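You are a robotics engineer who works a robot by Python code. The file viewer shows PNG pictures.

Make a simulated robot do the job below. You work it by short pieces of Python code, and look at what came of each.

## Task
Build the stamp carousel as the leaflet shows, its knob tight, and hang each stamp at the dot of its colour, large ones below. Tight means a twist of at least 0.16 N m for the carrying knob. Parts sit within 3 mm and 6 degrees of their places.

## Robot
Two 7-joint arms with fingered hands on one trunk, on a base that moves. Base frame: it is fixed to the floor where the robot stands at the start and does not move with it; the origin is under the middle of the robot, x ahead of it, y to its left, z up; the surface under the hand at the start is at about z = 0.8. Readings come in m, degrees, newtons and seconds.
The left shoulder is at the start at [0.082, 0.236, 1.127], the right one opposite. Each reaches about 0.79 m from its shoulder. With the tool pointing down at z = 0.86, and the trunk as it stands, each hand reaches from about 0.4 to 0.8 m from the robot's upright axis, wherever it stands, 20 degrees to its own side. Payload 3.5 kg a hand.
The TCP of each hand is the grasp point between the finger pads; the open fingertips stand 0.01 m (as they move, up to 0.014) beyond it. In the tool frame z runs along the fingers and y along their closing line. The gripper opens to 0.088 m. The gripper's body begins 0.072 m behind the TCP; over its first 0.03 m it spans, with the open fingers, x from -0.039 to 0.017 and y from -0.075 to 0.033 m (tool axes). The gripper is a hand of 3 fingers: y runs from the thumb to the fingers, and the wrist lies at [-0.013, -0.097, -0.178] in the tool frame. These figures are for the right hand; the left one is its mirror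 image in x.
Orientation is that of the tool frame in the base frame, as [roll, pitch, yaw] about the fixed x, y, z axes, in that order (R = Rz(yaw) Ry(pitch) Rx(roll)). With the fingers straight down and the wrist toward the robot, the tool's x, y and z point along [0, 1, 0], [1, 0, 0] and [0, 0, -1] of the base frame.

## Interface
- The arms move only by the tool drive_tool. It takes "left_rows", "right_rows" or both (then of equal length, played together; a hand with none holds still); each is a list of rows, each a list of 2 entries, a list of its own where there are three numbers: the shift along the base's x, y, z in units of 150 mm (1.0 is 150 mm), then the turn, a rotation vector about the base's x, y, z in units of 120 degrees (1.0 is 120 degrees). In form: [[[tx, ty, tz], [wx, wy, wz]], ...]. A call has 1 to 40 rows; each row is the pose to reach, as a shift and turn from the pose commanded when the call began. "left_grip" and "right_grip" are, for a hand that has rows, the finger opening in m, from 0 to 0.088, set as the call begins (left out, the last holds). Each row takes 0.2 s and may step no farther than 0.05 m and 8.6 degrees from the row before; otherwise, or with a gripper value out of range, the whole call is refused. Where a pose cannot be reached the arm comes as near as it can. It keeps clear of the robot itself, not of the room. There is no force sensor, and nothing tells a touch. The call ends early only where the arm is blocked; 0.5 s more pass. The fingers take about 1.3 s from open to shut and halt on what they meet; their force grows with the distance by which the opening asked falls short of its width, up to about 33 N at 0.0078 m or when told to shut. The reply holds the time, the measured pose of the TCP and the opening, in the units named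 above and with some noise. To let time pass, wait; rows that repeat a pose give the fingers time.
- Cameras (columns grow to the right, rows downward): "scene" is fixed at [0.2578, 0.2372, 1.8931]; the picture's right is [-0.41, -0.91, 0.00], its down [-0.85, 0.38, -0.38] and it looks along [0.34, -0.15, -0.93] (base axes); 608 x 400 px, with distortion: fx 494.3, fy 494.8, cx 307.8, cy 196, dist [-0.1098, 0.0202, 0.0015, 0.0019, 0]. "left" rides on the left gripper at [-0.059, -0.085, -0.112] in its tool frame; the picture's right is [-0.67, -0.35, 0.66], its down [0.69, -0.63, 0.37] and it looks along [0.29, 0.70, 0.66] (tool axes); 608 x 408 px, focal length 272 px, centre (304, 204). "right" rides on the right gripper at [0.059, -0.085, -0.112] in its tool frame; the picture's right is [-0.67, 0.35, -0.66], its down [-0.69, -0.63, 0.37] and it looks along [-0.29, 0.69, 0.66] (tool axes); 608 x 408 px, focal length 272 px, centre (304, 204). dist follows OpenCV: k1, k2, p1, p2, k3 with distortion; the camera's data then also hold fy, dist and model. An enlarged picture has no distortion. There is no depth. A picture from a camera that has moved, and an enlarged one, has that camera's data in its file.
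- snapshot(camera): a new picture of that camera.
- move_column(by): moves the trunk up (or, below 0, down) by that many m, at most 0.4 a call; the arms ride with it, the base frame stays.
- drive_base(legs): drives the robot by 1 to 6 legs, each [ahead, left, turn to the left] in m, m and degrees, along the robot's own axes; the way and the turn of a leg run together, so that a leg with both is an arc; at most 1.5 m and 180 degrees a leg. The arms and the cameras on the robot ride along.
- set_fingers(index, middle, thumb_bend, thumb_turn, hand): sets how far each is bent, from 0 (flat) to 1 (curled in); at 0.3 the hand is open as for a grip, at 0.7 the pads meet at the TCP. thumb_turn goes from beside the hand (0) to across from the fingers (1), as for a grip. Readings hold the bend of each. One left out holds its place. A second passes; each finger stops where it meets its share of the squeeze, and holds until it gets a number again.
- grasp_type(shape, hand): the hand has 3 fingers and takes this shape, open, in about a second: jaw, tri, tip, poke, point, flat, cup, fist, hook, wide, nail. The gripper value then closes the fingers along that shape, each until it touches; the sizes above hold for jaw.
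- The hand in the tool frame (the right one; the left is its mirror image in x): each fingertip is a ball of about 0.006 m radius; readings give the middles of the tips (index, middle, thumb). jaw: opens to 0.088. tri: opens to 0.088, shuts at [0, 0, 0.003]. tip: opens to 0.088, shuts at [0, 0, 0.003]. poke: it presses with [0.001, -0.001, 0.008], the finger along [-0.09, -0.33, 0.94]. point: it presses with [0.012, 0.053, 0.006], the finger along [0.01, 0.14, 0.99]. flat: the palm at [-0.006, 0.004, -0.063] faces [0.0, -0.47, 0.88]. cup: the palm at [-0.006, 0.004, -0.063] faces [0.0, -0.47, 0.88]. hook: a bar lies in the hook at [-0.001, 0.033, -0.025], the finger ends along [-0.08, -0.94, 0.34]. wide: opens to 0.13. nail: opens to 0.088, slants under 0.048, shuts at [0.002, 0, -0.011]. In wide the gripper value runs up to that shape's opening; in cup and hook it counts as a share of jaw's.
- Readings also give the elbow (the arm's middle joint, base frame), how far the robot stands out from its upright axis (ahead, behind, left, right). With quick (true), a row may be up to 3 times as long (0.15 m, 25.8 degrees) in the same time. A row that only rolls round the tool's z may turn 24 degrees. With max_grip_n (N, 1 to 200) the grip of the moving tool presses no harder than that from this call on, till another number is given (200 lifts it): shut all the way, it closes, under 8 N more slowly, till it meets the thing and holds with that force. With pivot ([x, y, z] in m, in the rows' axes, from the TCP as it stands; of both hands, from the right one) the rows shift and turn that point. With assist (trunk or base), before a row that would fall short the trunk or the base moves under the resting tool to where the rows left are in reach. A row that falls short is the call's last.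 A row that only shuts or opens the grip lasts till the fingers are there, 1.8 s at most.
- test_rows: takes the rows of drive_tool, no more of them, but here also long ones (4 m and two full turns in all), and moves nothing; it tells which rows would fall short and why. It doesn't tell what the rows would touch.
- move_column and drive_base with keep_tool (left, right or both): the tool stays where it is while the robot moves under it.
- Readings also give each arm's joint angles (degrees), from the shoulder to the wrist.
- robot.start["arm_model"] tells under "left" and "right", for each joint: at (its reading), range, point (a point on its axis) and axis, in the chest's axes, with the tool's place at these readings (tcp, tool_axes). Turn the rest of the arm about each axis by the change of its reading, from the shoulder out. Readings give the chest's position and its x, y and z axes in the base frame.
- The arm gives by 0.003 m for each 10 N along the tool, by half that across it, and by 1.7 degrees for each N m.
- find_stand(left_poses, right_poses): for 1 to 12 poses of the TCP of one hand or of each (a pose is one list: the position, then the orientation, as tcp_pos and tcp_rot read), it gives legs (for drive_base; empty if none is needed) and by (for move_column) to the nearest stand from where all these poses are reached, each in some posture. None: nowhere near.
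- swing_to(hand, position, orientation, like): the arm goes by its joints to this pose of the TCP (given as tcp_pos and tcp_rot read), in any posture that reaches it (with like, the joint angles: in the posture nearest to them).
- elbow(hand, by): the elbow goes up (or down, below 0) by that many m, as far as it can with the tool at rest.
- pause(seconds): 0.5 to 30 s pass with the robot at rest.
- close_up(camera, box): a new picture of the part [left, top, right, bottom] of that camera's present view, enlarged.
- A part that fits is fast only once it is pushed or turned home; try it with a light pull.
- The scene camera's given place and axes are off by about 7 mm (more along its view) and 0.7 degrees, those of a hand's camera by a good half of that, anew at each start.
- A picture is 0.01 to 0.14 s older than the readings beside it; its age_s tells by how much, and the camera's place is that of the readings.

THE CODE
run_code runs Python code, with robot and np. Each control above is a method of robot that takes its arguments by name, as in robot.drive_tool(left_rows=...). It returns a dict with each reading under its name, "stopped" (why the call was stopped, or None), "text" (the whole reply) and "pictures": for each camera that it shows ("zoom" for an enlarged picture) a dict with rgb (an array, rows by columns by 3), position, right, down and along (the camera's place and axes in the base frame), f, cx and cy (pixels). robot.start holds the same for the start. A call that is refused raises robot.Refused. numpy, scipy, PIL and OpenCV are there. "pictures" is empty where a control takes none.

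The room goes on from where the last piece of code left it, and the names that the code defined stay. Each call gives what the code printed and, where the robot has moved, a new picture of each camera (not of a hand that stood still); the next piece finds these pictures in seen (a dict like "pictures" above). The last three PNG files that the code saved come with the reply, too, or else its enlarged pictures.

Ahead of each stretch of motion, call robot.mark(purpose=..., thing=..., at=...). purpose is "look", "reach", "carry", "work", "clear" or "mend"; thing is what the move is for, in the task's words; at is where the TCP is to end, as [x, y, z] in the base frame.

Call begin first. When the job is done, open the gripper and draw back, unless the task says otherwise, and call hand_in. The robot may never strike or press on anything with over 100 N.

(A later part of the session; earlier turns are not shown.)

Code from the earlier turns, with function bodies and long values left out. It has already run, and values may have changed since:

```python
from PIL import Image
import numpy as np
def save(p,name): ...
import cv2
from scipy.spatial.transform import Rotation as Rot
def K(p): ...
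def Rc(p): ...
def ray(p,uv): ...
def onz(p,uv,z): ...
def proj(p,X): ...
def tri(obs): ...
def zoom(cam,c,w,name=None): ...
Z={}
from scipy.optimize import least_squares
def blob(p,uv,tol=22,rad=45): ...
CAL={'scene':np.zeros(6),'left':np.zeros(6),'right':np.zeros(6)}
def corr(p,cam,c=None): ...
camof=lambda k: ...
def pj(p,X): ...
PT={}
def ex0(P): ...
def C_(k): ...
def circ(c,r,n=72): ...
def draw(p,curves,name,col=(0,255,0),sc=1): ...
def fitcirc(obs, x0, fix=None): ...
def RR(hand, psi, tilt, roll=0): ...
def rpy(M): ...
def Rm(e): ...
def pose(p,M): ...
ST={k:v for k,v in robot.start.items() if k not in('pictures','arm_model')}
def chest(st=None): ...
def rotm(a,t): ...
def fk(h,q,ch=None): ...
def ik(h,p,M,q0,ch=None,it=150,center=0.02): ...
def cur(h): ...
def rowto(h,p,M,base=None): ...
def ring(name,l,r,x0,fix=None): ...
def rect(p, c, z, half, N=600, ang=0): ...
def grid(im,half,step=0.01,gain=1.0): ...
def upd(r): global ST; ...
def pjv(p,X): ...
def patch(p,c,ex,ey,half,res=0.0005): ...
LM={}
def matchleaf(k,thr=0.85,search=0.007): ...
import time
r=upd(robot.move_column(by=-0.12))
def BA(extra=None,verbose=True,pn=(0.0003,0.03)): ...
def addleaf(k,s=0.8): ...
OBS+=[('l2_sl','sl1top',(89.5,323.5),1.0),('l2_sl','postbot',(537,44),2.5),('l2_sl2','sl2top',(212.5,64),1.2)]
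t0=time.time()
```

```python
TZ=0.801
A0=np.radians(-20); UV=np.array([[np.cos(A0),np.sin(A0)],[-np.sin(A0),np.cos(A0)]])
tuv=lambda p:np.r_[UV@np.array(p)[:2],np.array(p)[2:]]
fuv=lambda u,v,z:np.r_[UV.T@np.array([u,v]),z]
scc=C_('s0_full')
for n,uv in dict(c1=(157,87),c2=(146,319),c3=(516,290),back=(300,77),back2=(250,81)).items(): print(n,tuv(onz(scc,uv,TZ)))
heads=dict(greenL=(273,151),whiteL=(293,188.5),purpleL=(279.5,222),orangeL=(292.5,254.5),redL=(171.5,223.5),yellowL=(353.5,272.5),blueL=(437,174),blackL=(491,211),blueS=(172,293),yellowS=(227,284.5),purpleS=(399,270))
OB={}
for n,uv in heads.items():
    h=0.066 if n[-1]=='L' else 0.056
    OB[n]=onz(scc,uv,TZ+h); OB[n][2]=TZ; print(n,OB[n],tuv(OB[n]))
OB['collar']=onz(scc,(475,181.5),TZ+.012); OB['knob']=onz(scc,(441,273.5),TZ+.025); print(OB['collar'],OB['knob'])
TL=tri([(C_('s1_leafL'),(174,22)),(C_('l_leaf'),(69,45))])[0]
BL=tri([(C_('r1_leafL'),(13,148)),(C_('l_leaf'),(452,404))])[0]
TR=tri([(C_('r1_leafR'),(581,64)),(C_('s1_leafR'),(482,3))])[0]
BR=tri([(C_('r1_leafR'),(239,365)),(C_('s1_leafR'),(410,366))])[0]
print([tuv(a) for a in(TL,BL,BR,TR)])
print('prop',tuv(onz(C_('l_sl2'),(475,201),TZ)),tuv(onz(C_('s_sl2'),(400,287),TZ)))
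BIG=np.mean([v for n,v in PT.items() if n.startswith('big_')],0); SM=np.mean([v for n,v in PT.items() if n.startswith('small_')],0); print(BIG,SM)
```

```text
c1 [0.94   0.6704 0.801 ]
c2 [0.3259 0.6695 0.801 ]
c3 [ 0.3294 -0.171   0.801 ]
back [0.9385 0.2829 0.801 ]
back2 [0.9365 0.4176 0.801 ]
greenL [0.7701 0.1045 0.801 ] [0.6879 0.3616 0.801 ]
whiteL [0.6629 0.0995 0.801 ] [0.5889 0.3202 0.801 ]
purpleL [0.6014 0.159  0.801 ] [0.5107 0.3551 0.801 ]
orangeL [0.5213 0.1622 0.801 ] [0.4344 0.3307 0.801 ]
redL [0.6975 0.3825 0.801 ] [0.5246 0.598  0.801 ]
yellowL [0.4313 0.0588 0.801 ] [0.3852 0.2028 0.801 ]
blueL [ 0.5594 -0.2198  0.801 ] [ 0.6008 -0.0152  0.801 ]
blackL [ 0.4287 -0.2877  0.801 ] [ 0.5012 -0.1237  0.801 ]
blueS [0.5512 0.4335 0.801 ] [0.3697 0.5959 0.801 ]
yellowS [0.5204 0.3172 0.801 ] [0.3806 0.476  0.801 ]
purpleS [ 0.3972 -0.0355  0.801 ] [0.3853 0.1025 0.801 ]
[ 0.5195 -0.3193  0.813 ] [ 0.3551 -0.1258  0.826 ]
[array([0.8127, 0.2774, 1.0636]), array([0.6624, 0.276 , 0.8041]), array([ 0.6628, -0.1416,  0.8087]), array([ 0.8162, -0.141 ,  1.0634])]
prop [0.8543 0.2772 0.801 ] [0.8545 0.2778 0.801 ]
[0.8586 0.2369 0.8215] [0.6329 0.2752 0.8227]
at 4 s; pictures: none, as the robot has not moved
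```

```python
from scipy.spatial.transform import Slerp
def interp(a,b,t):
    return a[0]+(b[0]-a[0])*t, Rot.from_rotvec(Rot.from_matrix(b[1]@a[1].T).as_rotvec()*t).as_matrix()@a[1]
def ang(A,B): return np.degrees(Rot.from_matrix(A@B.T).magnitude())
def dense(wps,blend=0.03):
    # wps: (p,R,speed of the leg that ends there[,blend])
    out=[(wps[0][0],wps[0][1],wps[1][2])]; prev=wps[0][:2]
    def line(a,b,v):
        n=max(2,int(max(np.linalg.norm(b[0]-a[0])/.002,ang(a[1],b[1])/.5)))
        return [interp(a,b,t)+(v,) for t in np.linspace(0,1,n+1)[1:]]
    for i in range(1,len(wps)):
        w=wps[i]
        if i==len(wps)-1: out+=line(prev,w,w[2]); break
        bl=w[3] if len(w)>3 else blend
        a,b=wps[i-1],wps[i+1]
        la=max(np.linalg.norm(w[0]-a[0]),ang(w[1],a[1])*.003,1e-6); lb=max(np.linalg.norm(w[0]-b[0]),ang(w[1],b[1])*.003,1e-6)
        A=interp(w,a,min(.5,bl/la)); B=interp(w,b,min(.5,bl/lb))
        out+=line(prev,A,w[2])
        for t in np.linspace(0,1,21)[1:]: out.append(interp(interp(A,w,t),interp(w,B,t),t)+(w[2]+(b[2]-w[2])*t,))
        prev=B
    return out
def timed(wps,blend=0.03,acc=0.4):
    D=dense(wps,blend)
    ds=np.array([max(np.linalg.norm(D[i+1][0]-D[i][0])/.046,ang(D[i+1][1],D[i][1])/8.0,1e-7) for i in range(len(D)-1)])
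    v=np.array([d[2] for d in D],float); v[0]=v[-1]=0.0
    for i in range(len(ds)): v[i+1]=min(v[i+1],np.sqrt(v[i]**2+2*acc*ds[i]))
    for i in range(len(ds))[::-1]: v[i]=min(v[i],np.sqrt(v[i+1]**2+2*acc*ds[i]))
    T=np.r_[0,np.cumsum(2*ds/np.maximum(v[1:]+v[:-1],1e-6))]; n=max(1,int(np.ceil(T[-1]-1e-6)))
    out=[]
    for t in np.linspace(0,T[-1],n+1)[1:]:
        i=min(np.searchsorted(T,t,side='right')-1,len(ds)-1)
        out.append(interp(D[i],D[i+1],min(1,(t-T[i])/(T[i+1]-T[i]))))
    return out
CMD={h:cur(h) for h in('left','right')}
def W(p,R,v=1.0,bl=None):
    return (np.array(p,float),R,v) if bl is None else (np.array(p,float),R,v,bl)
def plan(h,wps,blend=0.03): return timed([CMD[h]+(1,)]+list(wps),blend)
def hand_sph(h,op=0.088):
    s=1 if h=='right' else -1; o=op/2
    L=[([0.005,o+.006,0.002],.007),([-.009,o+.006,.003],.007),([0,-o-.006,.001],.007)]
    for t in(.33,.66):
        for x in(.008,-.012): L.append(([x,(o+.007)*(1-t)+.028*t,-.065*t],.009))
        L.append(([0,-(o+.007)*(1-t)-.035*t,-.075*t],.011))
    L+=[([-.003,.012,-.07],.023),([-.003,-.025,-.07],.023),([-.011,-.003,-.092],.032),([-.011,-.04,-.1],.034),([-.0127,-.052,-.12],.041),([-.0127,-.075,-.149],.042),([-.013,-.097,-.178],.048),
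        ([.063,-.093,-.12],.021),([.035,-.075,-.122],.014)]
    return np.array([np.array(c)*[s,1,1] for c,r in L]),np.array([r for c,r in L])
CYL={} # name: (x,y,z0,z1,r)
def set_world():
    CYL.clear()
    for n,p in OB.items():
        if n[-1] in 'LS':
            H=.078 if n[-1]=='L' else .067
            CYL[n+'_f']=(p[0],p[1],p[2],p[2]+.02,.018 if n[-1]=='L' else .013); CYL[n]=(p[0],p[1],p[2],p[2]+H,.0125)
    for n,c in PARTS.items(): CYL[n]=c
POST=PT['posttop'].copy()
PARTS=dict(post=(POST[0],POST[1],TZ,POST[2],.005),base=(POST[0],POST[1],TZ,.817,.079),sl1=(.5796,.0873,TZ,.89,.012),sl2=(.9362,-.003,TZ,.859,.012),
  big=(BIG[0],BIG[1],.817,.822,.088),small=(SM[0],SM[1],.818,.823,.061),collar=(.5195,-.3193,TZ,.825,.012),knob=(.355,-.126,TZ,.835,.018))
set_world()
LE0=np.array([.6624,.804]);LE1=np.array([.814,1.064])
def dists(C,r,skip=()):
    d={}
    for n,(x,y,z0,z1,R_) in CYL.items():
        if n in skip or n[:-2] in skip: continue
        a=np.hypot(C[:,0]-x,C[:,1]-y)-R_; b=np.maximum(z0-C[:,2],C[:,2]-z1)
        d[n]=np.hypot(np.maximum(a,0),np.maximum(b,0))+np.minimum(np.maximum(a,b),0)-r
    U=C[:,:2]@UV.T; u,v,z=U[:,0],U[:,1],C[:,2]
    d['table']=np.hypot(np.maximum(.327-u,0),np.maximum(z-TZ,0))+np.where(u>.327,np.minimum(z-TZ,0),0)-r
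    d['lwall']=.66-v-r; d['bwall']=.937-u-r
    d['sill']=np.hypot(np.hypot(np.maximum(u-.47,0),np.maximum(.61-v,0)),np.maximum(z-1.02,0))-r
    e=LE1-LE0; t=np.clip((np.c_[u,z]-LE0)@e/(e@e),0,1); dd=np.linalg.norm(np.c_[u,z]-LE0-t[:,None]*e,axis=1)
    d['leaflet']=np.hypot(dd,np.maximum(np.maximum(v-.278,-.142-v),0))-r
    d['tray']=np.hypot(np.hypot(np.maximum(v+.2,0),np.maximum(.55-u,0)),np.maximum(z-.835,0))-r
    return {k:a for k,a in d.items() if k not in skip}
def body(h,q,p,R,op):
    c,r=hand_sph(h,op); C=p+c@R.T
    x,_,P,A=fk(h,q); wr=p+R@np.array([-.013 if h=='right' else .013,-.097,-.178])
    arm=[P[3]+(wr-P[3])*t for t in(0,.2,.4,.6,.8)]+[P[1]+(P[3]-P[1])*t for t in(.3,.55,.8)]
    return np.r_[C,arm],np.r_[r,[.048,.042,.04,.04,.042,.048,.046,.045]]
def check(h,path,op=0.088,skip=(),q=None,show=True,held=None):
    q=np.array(ST[h+'_joint angles'] if q is None else q); best={}; Q=[];err=0;erra=0
    for i,(p,R) in enumerate(path):
        q,e,ea,P=ik(h,p,R,q,it=30,center=0.002); Q.append(q); err=max(err,e); erra=max(erra,ea)
        C,r=body(h,q,p,R,op)
        if held is not None: C=np.r_[C,p+held[0]@R.T]; r=np.r_[r,held[1]]
        for n,d in dists(C,r,skip).items():
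            j=int(d.argmin())
            if n not in best or d[j]<best[n][0]: best[n]=(round(float(d[j]),3),i,j)
    Q=np.array(Q); b=sorted(best.items(),key=lambda a:a[1][0])[:5]
    if show:
        print(h,'rows',len(path),'ikerr %.4f %.1f'%(err,erra),'q end',np.round(Q[-1]),'max step',np.round(np.abs(np.diff(Q,axis=0)).max()) if len(Q)>1 else 0); print('  q min',np.round(Q.min(0)),'max',np.round(Q.max(0))); print('  clear',b)
    return Q,err,b
def rows(h,path): return [rowto(h,p,R,CMD[h]) for p,R in path]
def test(h,path):
    if len(path)>40: path=path[::-1][::2][::-1]
    print(robot.test_rows(**{h+'_rows':rows(h,path)})['text'].split('\n')[0])
def go(left=None,right=None,lg=None,rg=None,**kw):
    P={h:list(p) for h,p in(('left',left),('right',right)) if p is not None}
    n=max(len(p) for p in P.values())
    for h in P: P[h]+=[P[h][-1]]*(n-len(P[h]))
    for a in range(0,n,40):
        args={h+'_rows':rows(h,p[a:a+40]) for h,p in P.items()}
        if a==0:
            if lg is not None: args['left_grip']=float(lg)
            if rg is not None: args['right_grip']=float(rg)
        r=upd(robot.drive_tool(**args,**kw))
        for h,p in P.items():
            CMD[h]=p[a:a+40][-1]; x,R=cur(h)
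            print(h,'t',r['t'],'at',x,'err mm',np.round((x-CMD[h][0])*1000,1),'deg',np.round(np.degrees(Rot.from_matrix(R@CMD[h][1].T).as_rotvec()),2),'open',ST[h+'_opening'],'q',ST[h+'_joint angles'])
        if r.get('stopped') or 'short' in r['text']: print(r['text']); break
    return r
G=np.array([.9362,-.003,.845])
for psi in(-65,-75,-85):
  for t in(40,50):
    R=RR('left',psi,t); print('==',psi,t)
    pth=plan('left',[W(fuv(.80,.40,.95),R),W(G-R[:,2]*.05,R),W(G,R,.4)])
    check('left',pth,.05,skip=('sl2',)); test('left',pth)
```

```text
== -65 40
left rows 15 ikerr 0.0000 0.0 q end [ 80.  56. -40.  63.  60. -49. 103.] max step 7.0
  q min [ 73.  56. -40.  63.  60. -98.  80.] max [ 82. 108. -25. 125. 127. -49. 105.]
  clear [('leaflet', (-0.003, 13, 16)), ('purpleL', (0.02, 14, 19)), ('greenL', (0.023, 14, 15)), ('bwall', (0.024, 14, 0)), ('yellowS', (0.025, 11, 18))]
every row is in reach
== -65 50
left rows 14 ikerr 0.0000 0.0 q end [ 85.  53. -41.  58.  64. -61.  99.] max step 8.0
  q min [ 77.  53. -41.  58.  64. -99.  81.] max [ 85. 108. -25. 125. 127. -61. 101.]
  clear [('leaflet', (-0.012, 11, 16)), ('purpleL', (0.023, 13, 19)), ('bwall', (0.024, 13, 0)), ('orangeL', (0.029, 13, 18)), ('table', (0.029, 13, 1))]
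every row is in reach
== -75 40
left rows 14 ikerr 0.0000 0.0 q end [ 81.  56. -39.  56.  78. -45.  77.] max step 9.0
  q min [ 72.  56. -39.  56.  78. -98.  77.] max [ 82. 108. -25. 125. 127. -45.  80.]
  clear [('leaflet', (0.01, 13, 16)), ('bwall', (0.021, 13, 0)), ('purpleL', (0.023, 13, 19)), ('greenL', (0.026, 13, 15)), ('table', (0.028, 13, 1))]
every row is in reach
== -75 50
left rows 14 ikerr 0.0000 0.0 q end [ 85.  53. -39.  52.  75. -56.  78.] max step 10.0
  q min [ 76.  53. -39.  52.  75. -99.  78.] max [ 85. 108. -25. 125. 127. -56.  83.]
  clear [('leaflet', (-0.0, 12, 16)), ('bwall', (0.021, 13, 0)), ('purpleL', (0.025, 13, 19)), ('table', (0.029, 13, 1)), ('orangeL', (0.03, 13, 18))]
every row is in reach
== -85 40
left rows 14 ikerr 0.0000 0.0 q end [ 83.  53. -35.  44.  99. -48.  49.] max step 11.0
  q min [ 73.  53. -35.  44.  99. -98.  49.] max [ 83. 108. -25. 125. 127. -48.  80.]
  clear [('bwall', (0.019, 13, 0)), ('purpleL', (0.02, 13, 19)), ('orangeL', (0.025, 13, 18)), ('table', (0.028, 13, 1)), ('leaflet', (0.028, 13, 16))]
every row is in reach
== -85 50
left rows 14 ikerr 0.0000 0.0 q end [ 87.  51. -36.  43.  90. -56.  55.] max step 12.0
  q min [ 76.  51. -36.  43.  90. -99.  55.] max [ 87. 108. -25. 125. 127. -56.  80.]
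  clear [('leaflet', (0.011, 13, 16)), ('bwall', (0.019, 13, 0)), ('purpleL', (0.028, 13, 19)), ('orangeL', (0.028, 13, 18)), ('table', (0.029, 13, 1))]
every row is in reach
at 4 s; pictures: scene
```

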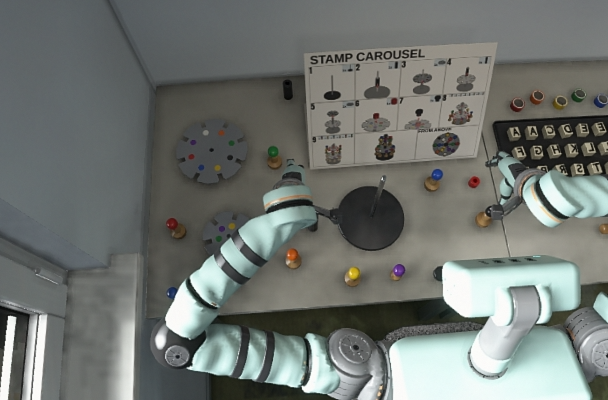

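```python
R1=RR('left',-82,43)
pre=G-R1[:,2]*.065+[0,0,.005]
pth=plan('left',[W(fuv(.79,.41,.96),R1),W(pre,R1,.7)],blend=.05)
check('left',pth,.05); test('left',pth)
robot.mark(purpose='reach',thing='short sleeve',at=list(map(float,G)))
r=go(left=pth,lg=0.05); print(ST['left_elbow'],ST['chest position'],ST['left_fingertips'],ST['left_bend'])
```

```text
left rows 12 ikerr 0.0000 0.0 q end [ 83.  61. -35.  52.  97. -55.  60.] max step 10.0
  q min [ 74.  61. -35.  52.  97. -98.  60.] max [ 83. 109. -25. 125. 127. -55.  80.]
  clear [('sill', (0.041, 4, 18)), ('bwall', (0.042, 11, 0)), ('yellowS', (0.046, 9, 18)), ('sl2', (0.048, 11, 1)), ('orangeL', (0.061, 11, 25))]
every row is in reach
left t 7.3 at [0.9307 0.0427 0.8935] err mm [ 1.1 -1.4 -0.8] deg [ 0.02 -0.14  0.15] open 0.0508 q [82.7, 61.5, -32.9, 54.2, 95.1, -56.7, 61.7]
[0.5439, 0.2642, 0.9486] [0.1278, -0.0377, 0.9841] [[-0.0049, 0.0308, 0.0044], [0.0095, 0.0314, 0.0017], [0.0005, -0.0316, 0.0028]] [0.47, 0.47, 0.47, 1.0]
at 7 s; pictures: scene, left
```

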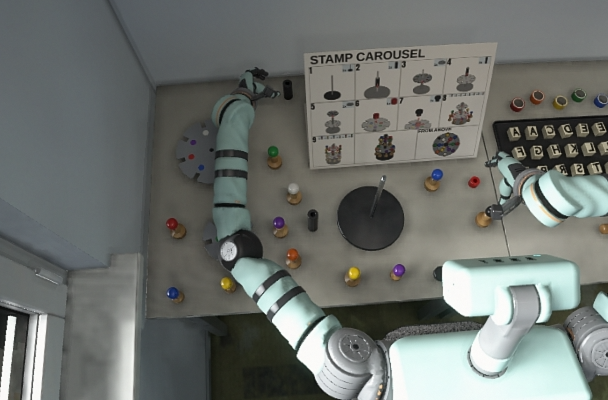

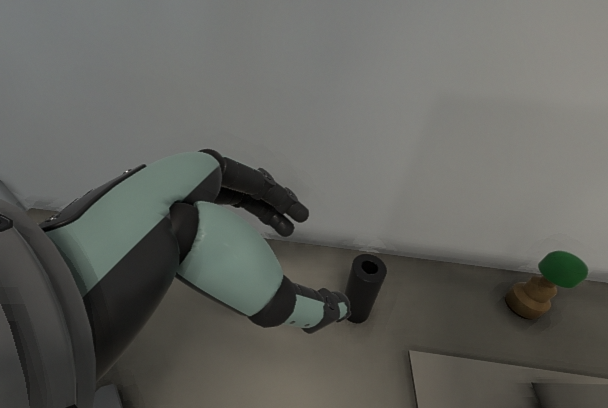

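```python
Z['l3_behind']=zoom('left',(510,320),200,'a.png')
Z['l3_sl2']=zoom('left',(350,275),150,'b.png')
print(proj(C_('l3_sl2'),[PT['sl2top']]))
p=C_('l3_behind')
for uv in [(608,0),(608,200),(608,408)]: print(tuv(onz(p,uv,TZ)),tuv(onz(p,uv,TZ+.06)))
zoom('scene',(265,95),120,'c.png');
```

```text
[[382.0759 183.2974]]
[0.9861 0.0513 0.801 ] [0.9241 0.1368 0.861 ]
[0.9068 0.1039 0.801 ] [0.8671 0.1746 0.861 ]
[0.8516 0.1405 0.801 ] [0.8275 0.2009 0.861 ]
at 7 s; pictures: a.png, b.png, c.png
```

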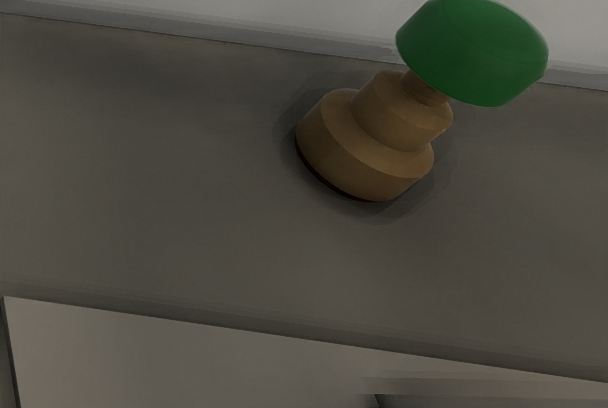

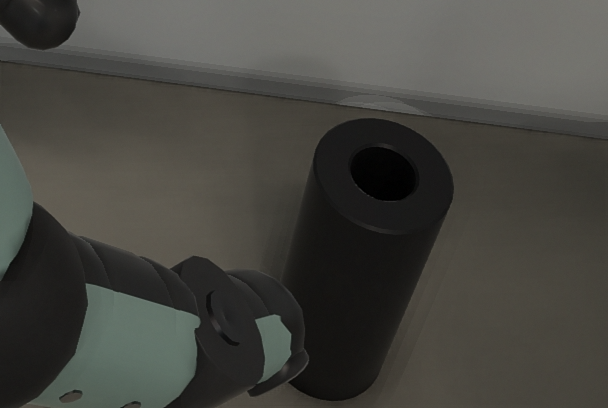

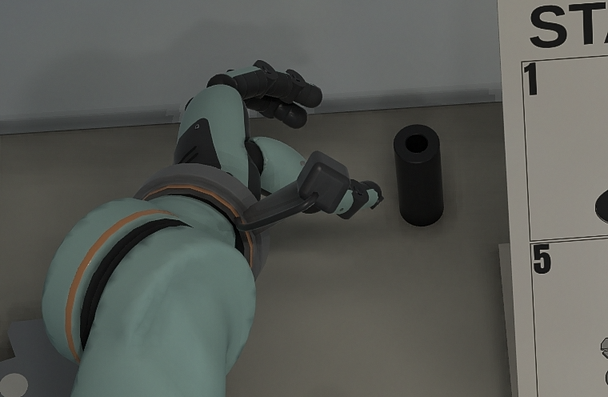

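```python
print(fitcirc([(C_('l3_sl2'),[(313,165),(340,126),(385,119),(430,142),(454,190),(432,229),(390,235),(340,212)])],[.936,0,.8587,.012],fix=[2]))
print(fitcirc([(C_('l3_sl2'),[(292,385),(310,397),(340,401),(368,389)])],[.936,0,TZ,.0117],fix=[2,3]))
c,_=fitcirc([(C_('l3_sl2'),[(313,165),(340,126),(385,119),(430,142),(454,190),(432,229),(390,235),(340,212)])],[.936,0,.858,.012],fix=[2])
OBS.append(('l3_sl2','sl2top',proj(C_('l3_sl2'),[c[:3]])[0],1.5))
s=BA(ex0)
for n in('posttop','postbot','sl1top','sl2top','big_white','small_white'): print(n,PT[n])
g,_=fitcirc([(C_('l3_behind'),[(295,140),(312,173),(345,194),(385,201),(410,185)])],[.91,-.14,TZ,.013],fix=[2]); print(g,_,tuv(g[:3]))
```

```text
(array([ 0.9382, -0.0042,  0.8587,  0.0119]), array([ 0.22, -0.19,  0.2 , -0.09, -0.12,  0.21, -0.01, -0.22]))
(array([ 0.9375, -0.0037,  0.801 ,  0.0117]), array([-0.1 ,  0.12, -0.02, -0.03]))
cost 22.8 nobs 154
scene [ -0.0414  -2.0973 -19.6029] [ 0.5015  0.3583 -0.0768] sd [2.2 2.5 1.5] [0.12 0.1  0.11]
left [ 0.0499  0.221  -1.3682] [ 0.3758 -0.4048  0.0517] sd [1.  0.9 1.9] [0.11 0.09 0.08]
right [ 0.3684 -2.0073  2.1758] [ 0.0959  0.0377 -0.0547] sd [1.2 1.1 1.6] [0.1  0.11 0.1 ]
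shot corr max mm 0.8650911611498164
posttop [ 0.5441 -0.0451  1.047 ]
postbot [ 0.544  -0.045   0.8178]
sl1top [0.5804 0.0878 0.8905]
sl2top [ 0.9379 -0.0027  0.8593]
big_white [0.9121 0.2346 0.8221]
small_white [0.6113 0.2668 0.8231]
[ 0.9141 -0.149   0.801   0.0146] [-0.55  0.87 -0.   -0.77  0.46] [0.91   0.1727 0.801 ]
at 7 s; pictures: none, as the robot has not moved
```

```python
def gp(h,c,R): return np.array(c)-R@np.array([.0015 if h=='left' else -.0015,0,.003])
G=gp('left',[.9376,-.0033,.845],R1)
pth=plan('left',[W(G,R1,.5)]); check('left',pth,.05,skip=('sl2',))
r=go(left=pth)
def grip(h,op,n=None,rows_=1):
    kw={} if n is None else dict(max_grip_n=n)
    r=go(**{h:[CMD[h]]*rows_,h[0]+'g':op},**kw); print(ST[h+'_fingertips'],ST[h+'_bend']); return r
r=grip('left',0.0,15)
Z['l4']=zoom('left',(330,270),150,'a.png')
```

```text
left rows 5 ikerr 0.0000 0.0 q end [ 83.  53. -35.  48.  90. -50.  59.] max step 2.0
  q min [ 83.  53. -35.  48.  90. -56.  59.] max [ 83.  60. -33.  53.  95. -50.  61.]
  clear [('leaflet', (0.018, 4, 16)), ('bwall', (0.019, 4, 0)), ('purpleL', (0.022, 4, 19)), ('orangeL', (0.028, 4, 25)), ('table', (0.032, 4, 1))]
left t 8.7 at [ 0.9393 -0.0044  0.8467] err mm [ 1.9 -2.3 -1.4] deg [ 0.02 -0.14  0.05] open 0.0508 q [83.1, 53.7, -35.1, 49.1, 88.9, -50.2, 60.6]
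left t 10.8 at [ 0.9393 -0.0042  0.8471] err mm [ 1.9 -2.1 -1. ] deg [ 0.03 -0.2   0.02] open 0.0154 q [83.1, 53.7, -35.1, 49.2, 88.9, -50.2, 60.7]
[[-0.0035, 0.0111, 0.0029], [0.01, 0.0126, 0.003], [0.0002, -0.0157, 0.0012]] [0.66, 0.64, 0.6, 1.0]
at 11 s; pictures: scene, left, a.png
```

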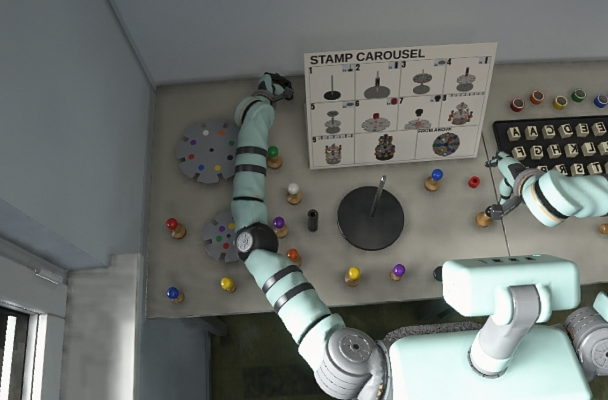

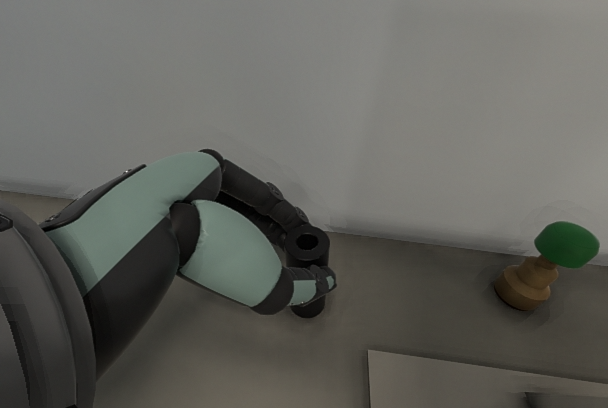

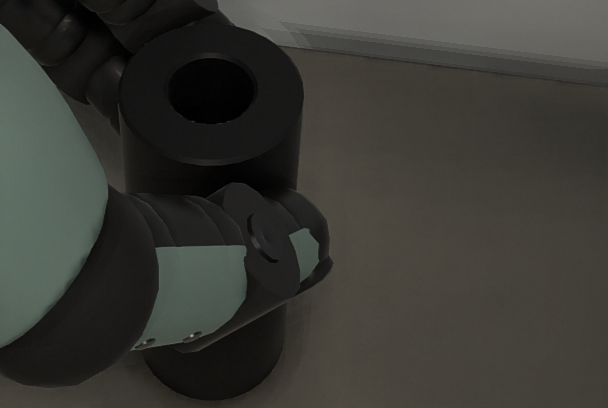

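```python
p=C_('l4')
Image.fromarray(np.clip(p['rgb'].astype(float)*2.6,0,255).astype(np.uint8)).save('a.png')
top=[(119,98),(140,52),(210,24),(275,45),(303,100),(280,145),(215,166),(150,148)]
a,e=fitcirc([(p,top)],[.936,0,.859,.012],fix=[2]); print(a,e)
b,e=fitcirc([(p,[(145,360),(170,390),(215,401),(260,388),(283,355)])],[.936,0,TZ,.0118],fix=[2]); print(b,e)
x,R=cur('left'); print((a[:3]-x)@R,(b[:3]-x)@R)
for t in ST['left_fingertips']: print(x+R@np.array(t), np.hypot(*(x+R@np.array(t)-a[:3])[:2]))
zoom('scene',(275,90),100,'b.png');
```

```text
[ 0.9366 -0.      0.859   0.0118] [ 0.13 -0.38  0.12  0.19 -0.11 -0.09 -0.09  0.24]
[ 0.9351 -0.0029  0.801   0.0121] [-0.06  0.17 -0.18  0.1  -0.02]
[-0.0056 -0.002  -0.0114] [ 0.035  -0.0042  0.0301]
[ 0.9509 -0.0071  0.8477] 0.015946779972789465
[0.9512 0.0021 0.8378] 0.014690727588803907
[ 0.9239 -0.0071  0.8461] 0.014614101420262043
at 11 s; pictures: a.png, b.png
```

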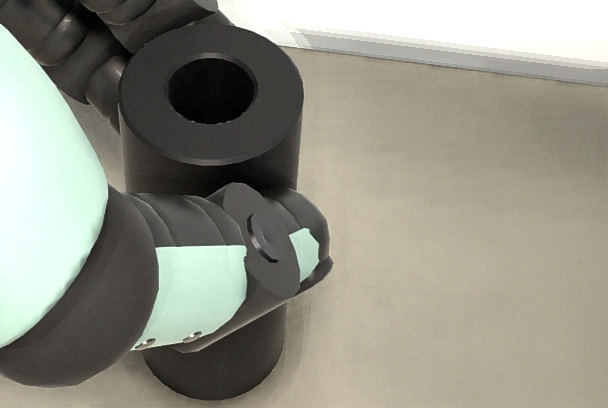

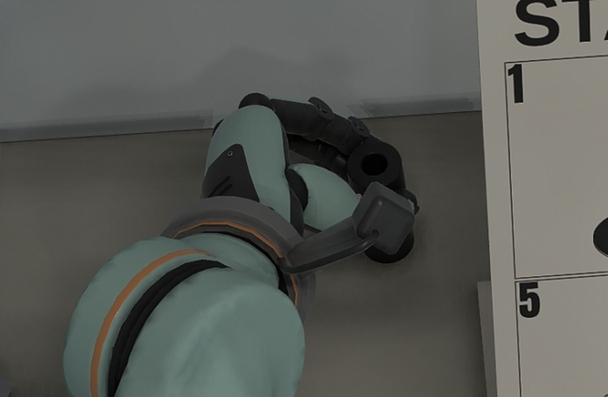

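```python
del PARTS['sl2']; OB['greenS']=np.array([.914,-.149,TZ]); set_world()
POST=PT['posttop'].copy()
CH0=(np.array([0.0723,-0.0156,1.1207]),chest({'chest position':[0,0,0],'chest axes':[[0.9233,-0.3429,-0.1732],[0.3479,0.9375,-0.0013],[0.1628,-0.0591,0.9849]]})[1])
def withchest(ch):
    ST['chest position']=list(ch[0]); ST['chest axes']=ch[1].T.tolist()
sv=chest(); withchest(CH0)
bot=np.array([0.035,-0.0042,0.0301])
for psi in(-82,-100,-115):
    R=RR('left',psi,43); top=POST+[0,0,.012]-R@bot; low=np.r_[POST[:2],.818]-R@bot
    pth=timed([W(fuv(.74,.38,1.12),R1),W(top,R,1,0.001),W(low,R,1)])
    print(psi); check('left',pth,.02,skip=('base',),q=[80,70,-35,80,100,-70,70])
CAMT={'left':(np.array([-0.059,-0.085,-0.112]),np.array([[-0.67,-0.35,0.66],[0.69,-0.63,0.37],[0.29,0.70,0.66]])),'right':(np.array([0.059,-0.085,-0.112]),np.array([[-0.67,0.35,-0.66],[-0.69,-0.63,0.37],[-0.29,0.69,0.66]]))}
def vcam(h,p,R):
    c,A=CAMT[h]; A=A@R.T
    return dict(position=p+R@c,right=A[0],down=A[1],along=A[2],f=272.,cx=304.,cy=204.)
for psi,t,p in[(110,40,[.47,-.25,1.0]),(100,35,[.48,-.25,1.0]),(100,45,[.48,-.25,1.0]),(90,40,[.46,-.24,1.0])]:
    R=RR('right',psi,t); c=vcam('right',np.array(p),R)
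    print(psi,t,c['position'],np.round(proj(c,[POST,POST+[0,0,.06],POST-[0,0,.15],POST-[0,0,.23]])).tolist())
    check('right',timed([W(CMD['right'][0]+[0,0,.12],CMD['right'][1]),W(p,R)]),q=[123,63.9,-75.3,119.4,-126.8,105.4,-129.6])
withchest(sv)
```

```text
-82
left rows 15 ikerr 0.0000 0.0 q end [ 39.  62. -52. 131.  27. -72. 149.] max step 12.0
  q min [ 39.  62. -52.  72.  27. -87.  75.] max [ 75.  85. -34. 141. 102. -62. 155.]
  clear [('post', (-0.001, 9, 2)), ('yellowL', (0.031, 14, 13)), ('sl1', (0.037, 14, 11)), ('table', (0.047, 14, 1)), ('sill', (0.072, 11, 18))]
-100
left rows 15 ikerr 0.0000 0.0 q end [ 34.  64. -42. 125.  40. -47. 114.] max step 10.0
  q min [ 34.  64. -42.  72.  40. -64.  74.] max [ 71.  85. -33. 134. 102. -47. 120.]
  clear [('post', (-0.001, 9, 2)), ('sl1', (0.028, 14, 11)), ('table', (0.047, 14, 1)), ('yellowL', (0.049, 14, 13)), ('sill', (0.058, 11, 18))]
-115
left rows 15 ikerr 0.0000 0.0 q end [ 35.  64. -39. 117.  70. -37.  75.] max step 9.0
  q min [ 35.  64. -39.  72.  70. -64.  73.] max [ 71.  82. -29. 125. 107. -37.  88.]
  clear [('post', (-0.0, 14, 2)), ('sl1', (0.017, 14, 13)), ('table', (0.047, 14, 1)), ('orangeL', (0.054, 14, 15)), ('sill', (0.057, 11, 18))]
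110 40 [ 0.4065 -0.3241  1.1172] [[187.0, 80.0], [161.0, 6.0], [228.0, 197.0], [242.0, 238.0]]
right rows 11 ikerr 0.0149 8.2 q end [  53.   55.  -27.  104.  -96.   72. -171.] max step 18.0
  q min [  53.   55.  -75.  104. -126.   55. -171.] max [ 122.   73.  -27.  120.  -83.  103. -129.]
  clear [('blueL', (0.11, 10, 1)), ('blackL', (0.114, 10, 2)), ('table', (0.163, 10, 18)), ('blueL_f', (0.165, 10, 1)), ('leaflet', (0.167, 10, 4))]
100 35 [ 0.4063 -0.3218  1.1126] [[144.0, 112.0], [105.0, 40.0], [205.0, 225.0], [226.0, 264.0]]
right rows 11 ikerr 0.0000 0.0 q end [  64.   65.  -49.  105.  -73.   48. -169.] max step 11.0
  q min [  64.   64.  -75.  105. -126.   46. -169.] max [ 122.   73.  -49.  121.  -73.  103. -127.]
  clear [('blueL', (0.108, 10, 1)), ('blackL', (0.115, 10, 2)), ('leaflet', (0.157, 10, 4)), ('blueL_f', (0.164, 10, 1)), ('collar', (0.171, 10, 1))]
100 45 [ 0.4028 -0.3017  1.1209] [[133.0, 75.0], [97.0, -13.0], [185.0, 203.0], [201.0, 244.0]]
right rows 10 ikerr 0.0000 0.0 q end [  72.   68.  -56.  108.  -82.   47. -163.] max step 10.0
  q min [  72.   64.  -75.  108. -126.   47. -163.] max [ 122.   73.  -56.  121.  -82.  103. -128.]
  clear [('blueL', (0.109, 9, 1)), ('blackL', (0.115, 9, 2)), ('leaflet', (0.157, 9, 1)), ('blueL_f', (0.165, 9, 1)), ('collar', (0.171, 9, 1))]
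90 40 [ 0.375  -0.2879  1.1172] [[121.0, 99.0], [79.0, 18.0], [185.0, 221.0], [205.0, 262.0]]
right rows 10 ikerr 0.0000 0.0 q end [  69.   74.  -57.  120.  -93.   35. -136.] max step 11.0
  q min [  69.   64.  -75.  119. -126.   35. -136.] max [ 122.   75.  -57.  125.  -93.  103. -120.]
  clear [('blueL', (0.113, 9, 1)), ('blackL', (0.12, 9, 2)), ('blueL_f', (0.167, 9, 1)), ('collar', (0.171, 9, 1)), ('leaflet', (0.174, 9, 1))]
at 11 s; pictures: none, as the robot has not moved
```

```python
p0,R=CMD['left']
R2=RR('left',-88,43)
pth=plan('left',[W(p0+[0,0.004,.035],R,.6),W(fuv(.85,.37,.93),R),W(fuv(.72,.36,1.0),R2)],blend=.04)
HS=(np.array([bot,bot*.5]),np.array([.012,.012]))
check('left',pth,.02,held=HS,skip=('table',)); test('left',pth)
robot.mark(purpose='carry',thing='short sleeve',at=[float(POST[0]),float(POST[1]),0.863])
r=go(left=pth)
r=upd(robot.move_column(by=0.12)); print(r['text'])
CMD={h:cur(h) for h in('left','right')}
```

```text
left rows 8 ikerr 0.0000 0.0 q end [ 69.  88. -23.  88. 112. -65.  76.] max step 12.0
  q min [ 69.  54. -35.  48.  90. -65.  60.] max [ 85.  88. -23.  88. 112. -51.  76.]
  clear [('leaflet', (0.017, 0, 16)), ('purpleL', (0.027, 0, 19)), ('orangeL', (0.03, 0, 25)), ('bwall', (0.032, 0, 0)), ('greenL', (0.045, 0, 22))]
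every row is in reach
left t 12.9 at [0.8003 0.0902 1.0007] err mm [ 0.6 -1.8  0.7] deg [ 0.21 -0.34 -0.13] open 0.0152 q [70.7, 88.7, -24.1, 88.8, 112.1, -64.5, 76.2]
t: 14.9
left_tcp_pos: [0.801, 0.0907, 1.1183]
left_tcp_rot: [-180.0, 47.0, 91.9]
left_opening: 0.016
left_shape: jaw
left_bend: [0.67, 0.64, 0.6, 1.0]
left_fingertips: [[-0.0049, 0.0094, 0.0026], [0.0087, 0.0135, 0.0029], [0.0004, -0.0177, 0.0022]]
left_joint angles: [67.7, 72.2, -27.4, 74.7, 105.9, -67.9, 70.2]
left_elbow: [0.4609, 0.3499, 1.1187]
right_tcp_pos: [0.4453, -0.2513, 1.1328]
right_tcp_rot: [-179.7, 0.3, 69.7]
right_opening: 0.0874
right_shape: jaw
right_bend: [0.3, 0.3, 0.3, 0.97]
right_fingertips: [[0.0045, 0.0493, 0.0022], [-0.0089, 0.0497, 0.0032], [0.0006, -0.0504, 0.0008]]
right_joint angles: [128.6, 64.5, -82.4, 119.3, -122.2, 99.6, -126.8]
right_elbow: [0.1854, -0.4661, 1.3049]
trunk travel left (down, up): [-0.2, 0.254]
robot x, y, heading: [0.0483, -0.0081, -20.4]
stands out: [0.708, 0.253, 0.55, 0.444]
chest position: [0.0725, -0.0159, 1.1215]
chest axes: [[0.9232, -0.342, -0.1753], [0.3472, 0.9378, -0.001], [0.1647, -0.0599, 0.9845]]
at 15 s; pictures: scene, right, left
```

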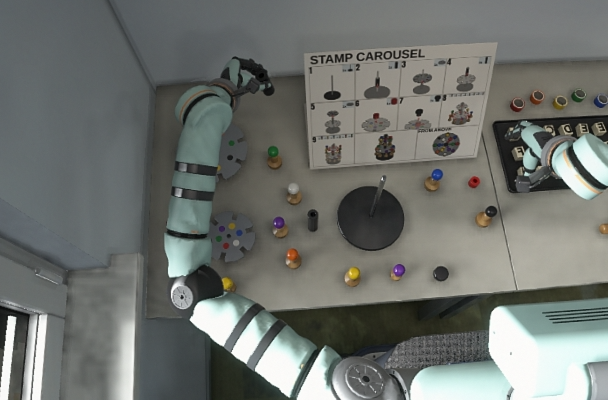

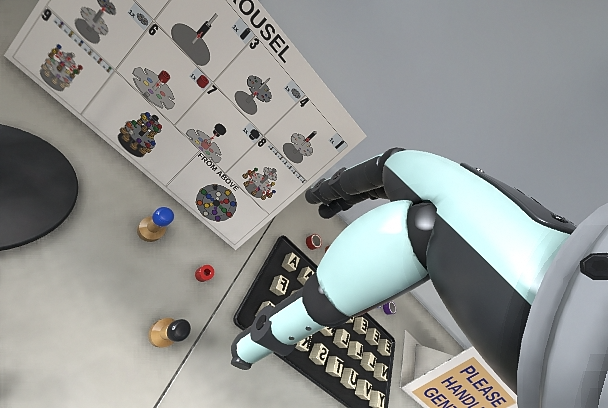

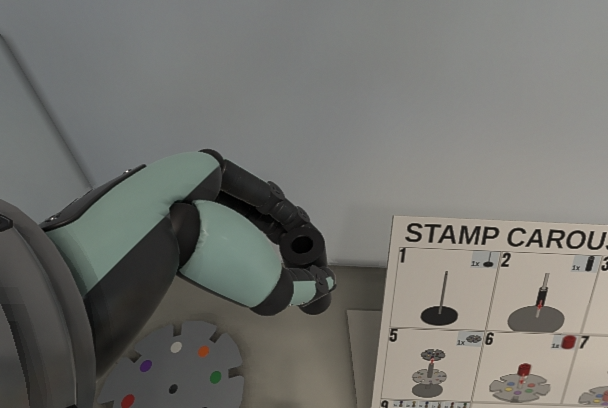

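```python
def bright(p,name,g=2.2): Image.fromarray((255*np.clip(p['rgb']/255*g,0,1)**0.9).astype(np.uint8)).save(name)
Z['l5']=zoom('left',(305,265),150); bright(Z['l5'],'a.png')
Z['s5']=zoom('scene',(255,82),100); bright(Z['s5'],'b.png',1.8)
```

```text
at 15 s; pictures: a.png, b.png
```

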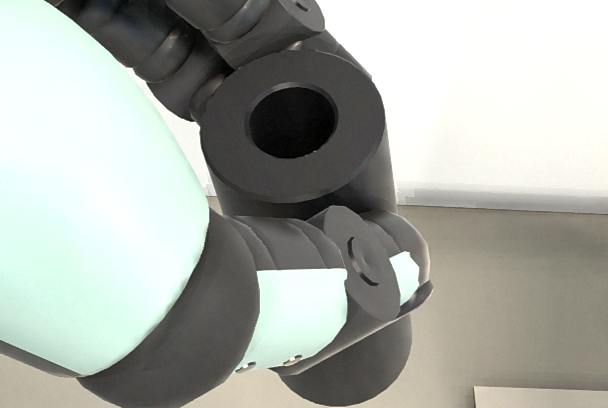

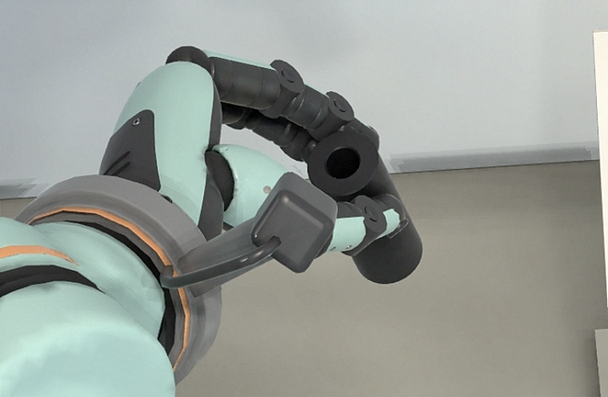

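```python
def fitcyl(obs,top0,d0,L,r=0.0118,free_r=False):
    # obs: (pic, kind, pts); kind: 'top','bot','side', or ('ring',dist from top,radius)
    d0=np.array(d0,float)/np.linalg.norm(d0); e1=np.cross(d0,[1,0,0.1]); e1/=np.linalg.norm(e1); e2=np.cross(d0,e1)
    def un(x):
        d=d0+x[3]*e1+x[4]*e2; return x[:3],d/np.linalg.norm(d)
    def res(x):
        t,d=un(x); out=[]
        for p,kind,pts in obs:
            for uv in pts:
                o,v=ray(p,uv)
                if kind=='side':
                    n=np.cross(v,d); n/=np.linalg.norm(n); out.append(abs((o-t)@n)-r)
                else:
                    s,rr={'top':(0,r),'bot':(L,r)}[kind] if isinstance(kind,str) else kind[1:]
                    c=t+s*d; X=o+v*((c-o)@d)/(v@d); w=X-c; nw=np.linalg.norm(w)
                    tn=np.cross(d,w/nw); nn=np.cross(v,tn); nn/=np.linalg.norm(nn)
                    out.append((nw-rr)*abs(nn@w/nw))
        return np.array(out)*1000
    s=least_squares(res,np.r_[top0,0,0],x_scale=[.001]*3+[.02]*2,loss='soft_l1',f_scale=.3)
    t,d=un(s.x); print('rms mm',np.round(np.sqrt((s.fun**2).mean()),2),'max',np.round(np.abs(s.fun).max(),2))
    return t,d
x,R=cur('left')
obsL=[(C_('l5'),'top',[(201,130),(225,80),(300,49),(360,65),(385,112),(365,168),(290,203),(230,188)]),(C_('l5'),'bot',[(283,382),(310,401),(345,407),(390,386),(411,345)]),(C_('l5'),'side',[(391,160),(397,205)])]
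obsS=[(C_('s5'),'top',[(309,170),(320,143),(348,131),(378,158),(368,185),(338,196)]),(C_('s5'),'bot',[(360,270),(385,284),(412,272),(423,248)]),(C_('s5'),'side',[(388,172),(412,222)])]
for ob in(obsL,obsS,obsL+obsS):
    t,d=fitcyl(ob,x+[0,0,.012],[0,0,-1],.058); print(t,d,'tool',(t-x)@R,d@R)
```

```text
rms mm 0.09 max 0.26
[0.7989 0.0966 1.1311] [-0.003  -0.1841 -0.9829] tool [-0.0053 -0.0019 -0.0131] [ 0.5935 -0.0091  0.8048]
rms mm 0.16 max 0.28
[0.8006 0.0974 1.1268] [-0.0082 -0.1885 -0.982 ] tool [-0.0017 -0.0002 -0.0107] [ 0.59   -0.0144  0.8073]
rms mm 0.57 max 1.23
[0.797  0.0976 1.1329] [ 0.0095 -0.1837 -0.9829] tool [-0.0059 -0.0038 -0.0151] [0.5935 0.0034 0.8049]
at 15 s; pictures: none, as the robot has not moved
```

```python
t,d=fitcyl(obsL,x+[0,0,.012],[0,0,-1],.058); tT,dT=(t-x)@R,d@R
def align(R,dT,target=(0,0,-1)):
    a=R@dT; target=np.array(target,float); c=np.cross(a,target); s=np.linalg.norm(c)
    return R if s<1e-9 else Rot.from_rotvec(c/s*np.arctan2(s,a@target)).as_matrix()@R
R3=align(RR('left',-100,53),dT); bT=tT+.058*dT
p3=POST+[0,0,.012]-R3@bT
pl=plan('left',[W(p3+[.01,.01,.02],R3),W(p3,R3,.5)])
check('left',pl,.02,held=(np.array([bT-dT*.012]),np.array([.012]))); test('left',pl)
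RW=RR('right',95,42); pW=np.array([.475,-.25,1.0])
pr=plan('right',[W(pW,RW)]); check('right',pr); test('right',pr)
r=go(left=pl,right=pr)
```

```text
rms mm 0.09 max 0.26
left rows 10 ikerr 0.0000 0.0 q end [ 75.  77. -37. 130.  95. -82. 121.] max step 9.0
  q min [ 65.  72. -37.  76.  95. -82.  71.] max [ 76.  82. -28. 130. 106. -68. 121.]
  clear [('post', (0.013, 9, 26)), ('lwall', (0.104, 4, 18)), ('sill', (0.105, 2, 18)), ('leaflet', (0.109, 0, 26)), ('greenL', (0.196, 0, 26))]
every row is in reach
right rows 10 ikerr 0.0000 0.0 q end [  75.   72.  -63.  112.  -79.   37. -154.] max step 10.0
  q min [  75.   65.  -82.  112. -122.   37. -154.] max [ 127.   76.  -63.  122.  -79.   97. -123.]
  clear [('blueL', (0.11, 9, 1)), ('blackL', (0.115, 9, 2)), ('leaflet', (0.16, 9, 1)), ('blueL_f', (0.165, 9, 1)), ('collar', (0.169, 9, 1))]
every row is in reach
left t 18.0 at [ 0.5437 -0.0502  1.1046] err mm [-1.8 -1.3  1.3] deg [ 0.04 -0.38  0.06] open 0.0138 q [76.3, 78.2, -37.3, 130.8, 95.9, -82.2, 121.6]
right t 18.0 at [ 0.472  -0.2516  1.0022] err mm [-3.  -1.6  2.2] deg [ 0.31 -0.11 -0.25] open 0.0874 q [73.6, 73.3, -61.2, 114.1, -79.9, 37.0, -152.5]
at 18 s; pictures: scene, right, left
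```

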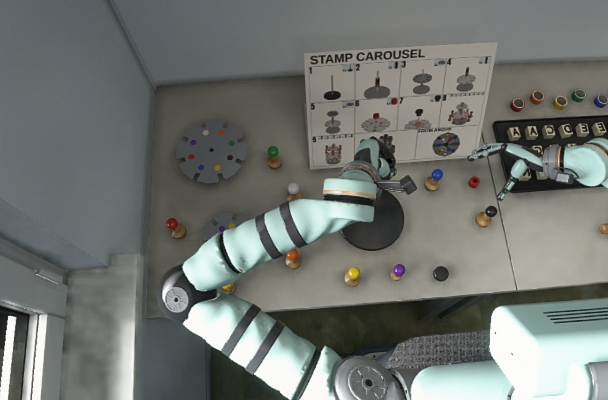

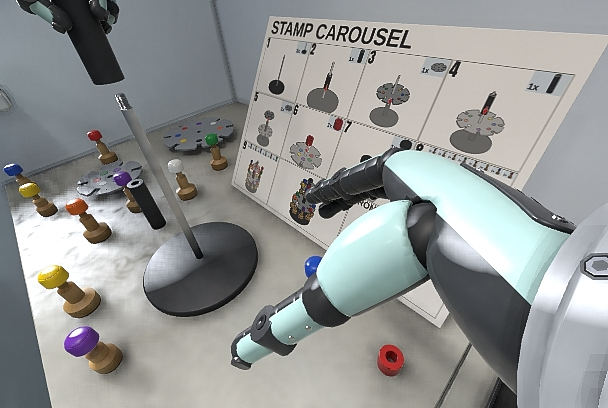

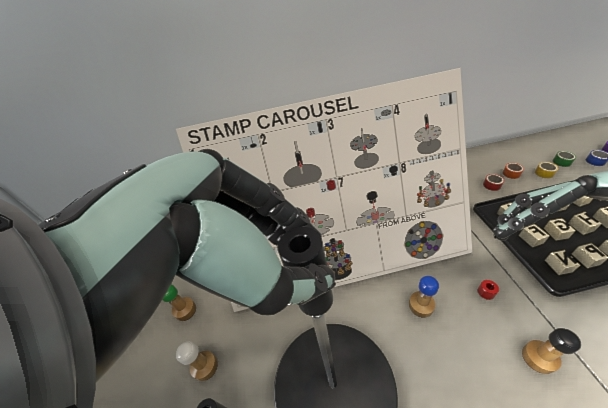

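```python
Z['r6']=zoom('right',(105,65),190); bright(Z['r6'],'a.png',1.5)
Z['l6']=zoom('left',(310,280),180); bright(Z['l6'],'b.png',2.0)
Z['r6_leaf']=zoom('right',(410,120),370); Z['l6_leaf']=zoom('left',(345,175),310)
print(addleaf('r6_leaf'),addleaf('l6_leaf'))
Z['r6_discs']=zoom('right',(155,160),190,'c.png')
s=BA(ex0); print(PT['posttop'],PT['postbot'])
print(proj(C_('r6'),[PT['posttop']]))
```

```text
19 19
cost 26.2 nobs 194
scene [  1.8071  -1.254  -19.356 ] [ 0.4312  0.4098 -0.1955] sd [1.7 2.1 1.1] [0.11 0.09 0.06]
left [ 1.2131 -0.1845 -0.854 ] [ 0.2724 -0.3706 -0.0134] sd [0.7 0.8 0.7] [0.07 0.08 0.06]
right [ 0.1853 -0.4081  3.1792] [ 0.0882 -0.0232 -0.1834] sd [0.8 0.8 0.6] [0.08 0.09 0.06]
shot corr max mm 1.1664817728237704
[ 0.5443 -0.0465  1.0455] [ 0.5443 -0.0463  0.8162]
[[347.7825 299.5509]]
at 18 s; pictures: a.png, b.png, c.png
```

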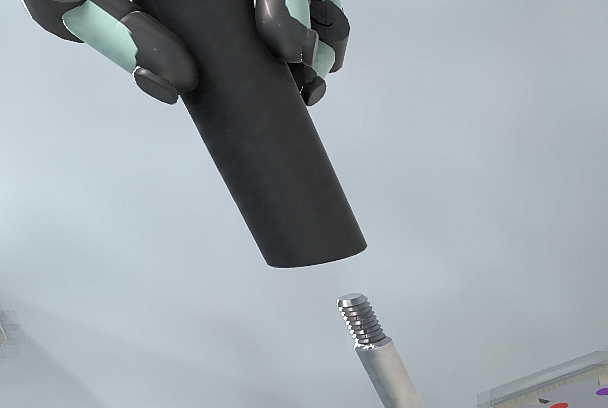

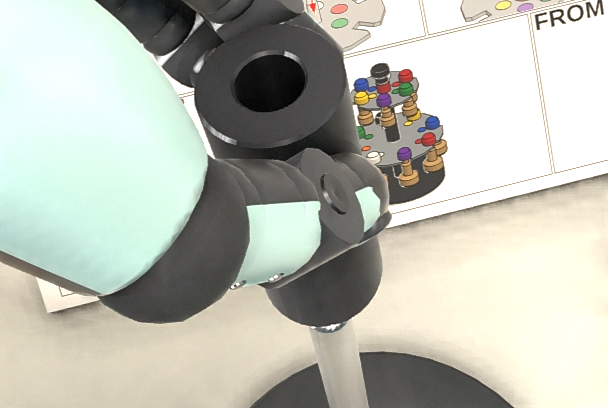

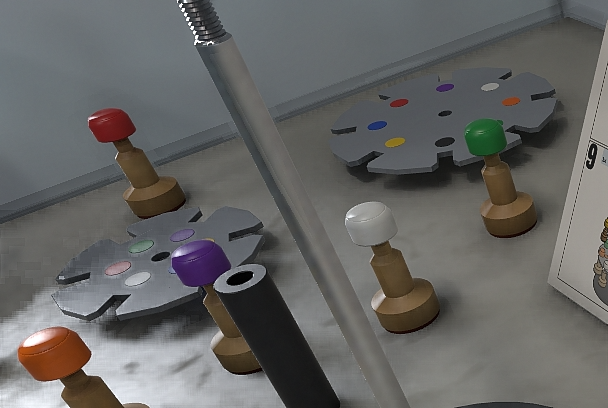

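```python
def snap(p,uv,n,w=4):
    g=cv2.GaussianBlur(p['rgb'].astype(np.float32),(0,0),0.8); n=np.array(n,float)/np.linalg.norm(n); tn=np.array([-n[1],n[0]])
    s=np.arange(-w-1,w+1.01,.25); P=np.array(uv)-.5+s[:,None,None]*n+np.arange(-2,3)[None,:,None]*tn
    v=cv2.remap(g,P[...,0].astype(np.float32),P[...,1].astype(np.float32),cv2.INTER_LINEAR).mean(1)
    d=np.linalg.norm(v[4:]-v[:-4],axis=1); ss=s[2:-2]; i=d.argmax(); m=(np.abs(ss-ss[i])<=1)
    return np.array(uv)+n*(ss[m]*d[m]**2).sum()/(d[m]**2).sum()
def snapline(p,a,b,k=5,w=4):
    a=np.array(a,float);b=np.array(b,float);n=[-(b-a)[1],(b-a)[0]]
    return [snap(p,a+(b-a)*t,n,w) for t in np.linspace(0,1,k)]
def snapring(p,pts,w=3):
    c=np.mean(pts,0); out=[]
    for i,a in enumerate(pts):
        t=np.array(pts[min(i+1,len(pts)-1)])-np.array(pts[max(i-1,0)]); out.append(snap(p,a,[-t[1],t[0]],w))
    return out
def axisfit(obs,c0,r):
    # vertical cylinder from side points
    def res(x):
        o_=[]
        for p,pts in obs:
            for uv in pts:
                o,v=ray(p,uv); n=np.cross(v,[0,0,1]); n/=np.linalg.norm(n); o_.append(abs((o[:2]-x[:2])@n[:2])-x[2])
        return np.array(o_)*1000
    s=least_squares(res,np.r_[c0[:2],r],x_scale=.001,loss='soft_l1',f_scale=.2); return s.x,np.round(np.abs(s.fun).max(),2)
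pr_,pl_=C_('r6'),C_('l6')
po=[(pr_,snapline(pr_,(360,360),(381,402))+snapline(pr_,(396,348),(420,400))),(pl_,snapline(pl_,(311,336),(318,362))+snapline(pl_,(322,378),(328,400))+snapline(pl_,(355,325),(358,346))+snapline(pl_,(361,360),(368,400)))]
pa,e=axisfit(po,POST,.005); print('post',pa,e)
ob=[(pr_,'side',snapline(pr_,(186,105),(264,255))+snapline(pr_,(302,100),(362,235))),(pr_,'bot',snapring(pr_,[(275,267),(290,267),(315,264),(345,257),(362,251)])),
    (pl_,'top',snapring(pl_,[(195,100),(212,53),(270,24),(320,32),(346,70)])+snapring(pl_,[(330,118),(280,146),(235,146),(205,127)])),(pl_,'bot',snapring(pl_,[(272,303),(295,322),(325,326),(360,312),(380,283)])),(pl_,'side',snapline(pl_,(351,100),(357,140),3))]
x,R=cur('left')
t,d=fitcyl(ob,x+R@tT,R@dT,.058); b=t+.058*d; print('top',t,'dir',d,'bot',b,'tool',(t-x)@R,d@R)
print('post top',tri([(pr_,(350,297)),(dict(pr_,position=np.r_[pa[:2],2.],right=[1,0,0],down=[0,-1,0],along=[0,0,-1]),(pr_['cx'],pr_['cy']))]))
```

```text
post [ 0.545  -0.0468  0.005 ] 0.38
rms mm 0.34 max 1.09
top [ 0.5447 -0.0459  1.1157] dir [-0.0445 -0.0151 -0.9989] bot [ 0.5421 -0.0468  1.0578] tool [-0.003   0.0004 -0.0116] [ 0.5728 -0.0567  0.8177]
post top (array([ 0.545 , -0.0468,  1.046 ]), [2.400378359713991e-05, 2.4003783597178884e-05])
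at 18 s; pictures: none, as the robot has not moved
```

```python
for r_,L_ in[(.0118,.058),(.012,.058),(.012,.057),(.012,.059),(.012,.060),(.0122,.059)]:
    t,d=fitcyl(ob,x+R@tT,R@dT,L_,r_); b=t+L_*d; print(r_,L_,'dir',d,'bot',b)
```

```text
rms mm 0.34 max 1.09
0.0118 0.058 dir [-0.0445 -0.0151 -0.9989] bot [ 0.5421 -0.0468  1.0578]
rms mm 0.25 max 0.89
0.012 0.058 dir [-0.0453 -0.015  -0.9989] bot [ 0.5422 -0.0467  1.0579]
rms mm 0.34 max 1.18
0.012 0.057 dir [-0.0554 -0.012  -0.9984] bot [ 0.5421 -0.0467  1.0579]
rms mm 0.22 max 0.62
0.012 0.059 dir [-0.0347 -0.0181 -0.9992] bot [ 0.5423 -0.0468  1.0578]
rms mm 0.26 max 0.57
0.012 0.06 dir [-0.0239 -0.021  -0.9995] bot [ 0.5425 -0.0468  1.0577]
rms mm 0.26 max 0.55
0.0122 0.059 dir [-0.0345 -0.0186 -0.9992] bot [ 0.5424 -0.0468  1.0578]
at 18 s; pictures: none, as the robot has not moved
```

```python
def sync(*hs):
    for h in hs or('left','right'): CMD[h]=cur(h)
POST=np.array([.5450,-.0468,1.046]); PARTS['post']=(POST[0],POST[1],TZ,POST[2],.005); PARTS['base']=(POST[0],POST[1],TZ,.817,.079); set_world()
t,d=fitcyl(ob,x+R@tT,R@dT,.059,.012); b=t+.059*d
dT=d@R; bT=(b-x)@R; tT=(t-x)@R
sync()
R4=align(R,dT)
pl=plan('left',[W(POST+[0,0,.005]-R4@bT,R4,.3,.001),W(POST+[0,0,-.004]-R4@bT,R4,.12)])
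print(len(pl)); r=go(left=pl)
Z['r7']=zoom('right',(115,80),150); bright(Z['r7'],'a.png',1.5)
Z['l7']=zoom('left',(310,280),180); bright(Z['l7'],'b.png',2.0)
```

```text
rms mm 0.22 max 0.62
4
left t 19.0 at [ 0.546  -0.0499  1.0888] err mm [1.3 1.2 0. ] deg [ 0.05  0.28 -0.15] open 0.0138 q [74.3, 77.5, -38.3, 132.1, 91.4, -81.9, 121.7]
at 19 s; pictures: scene, left, a.png, b.png
```

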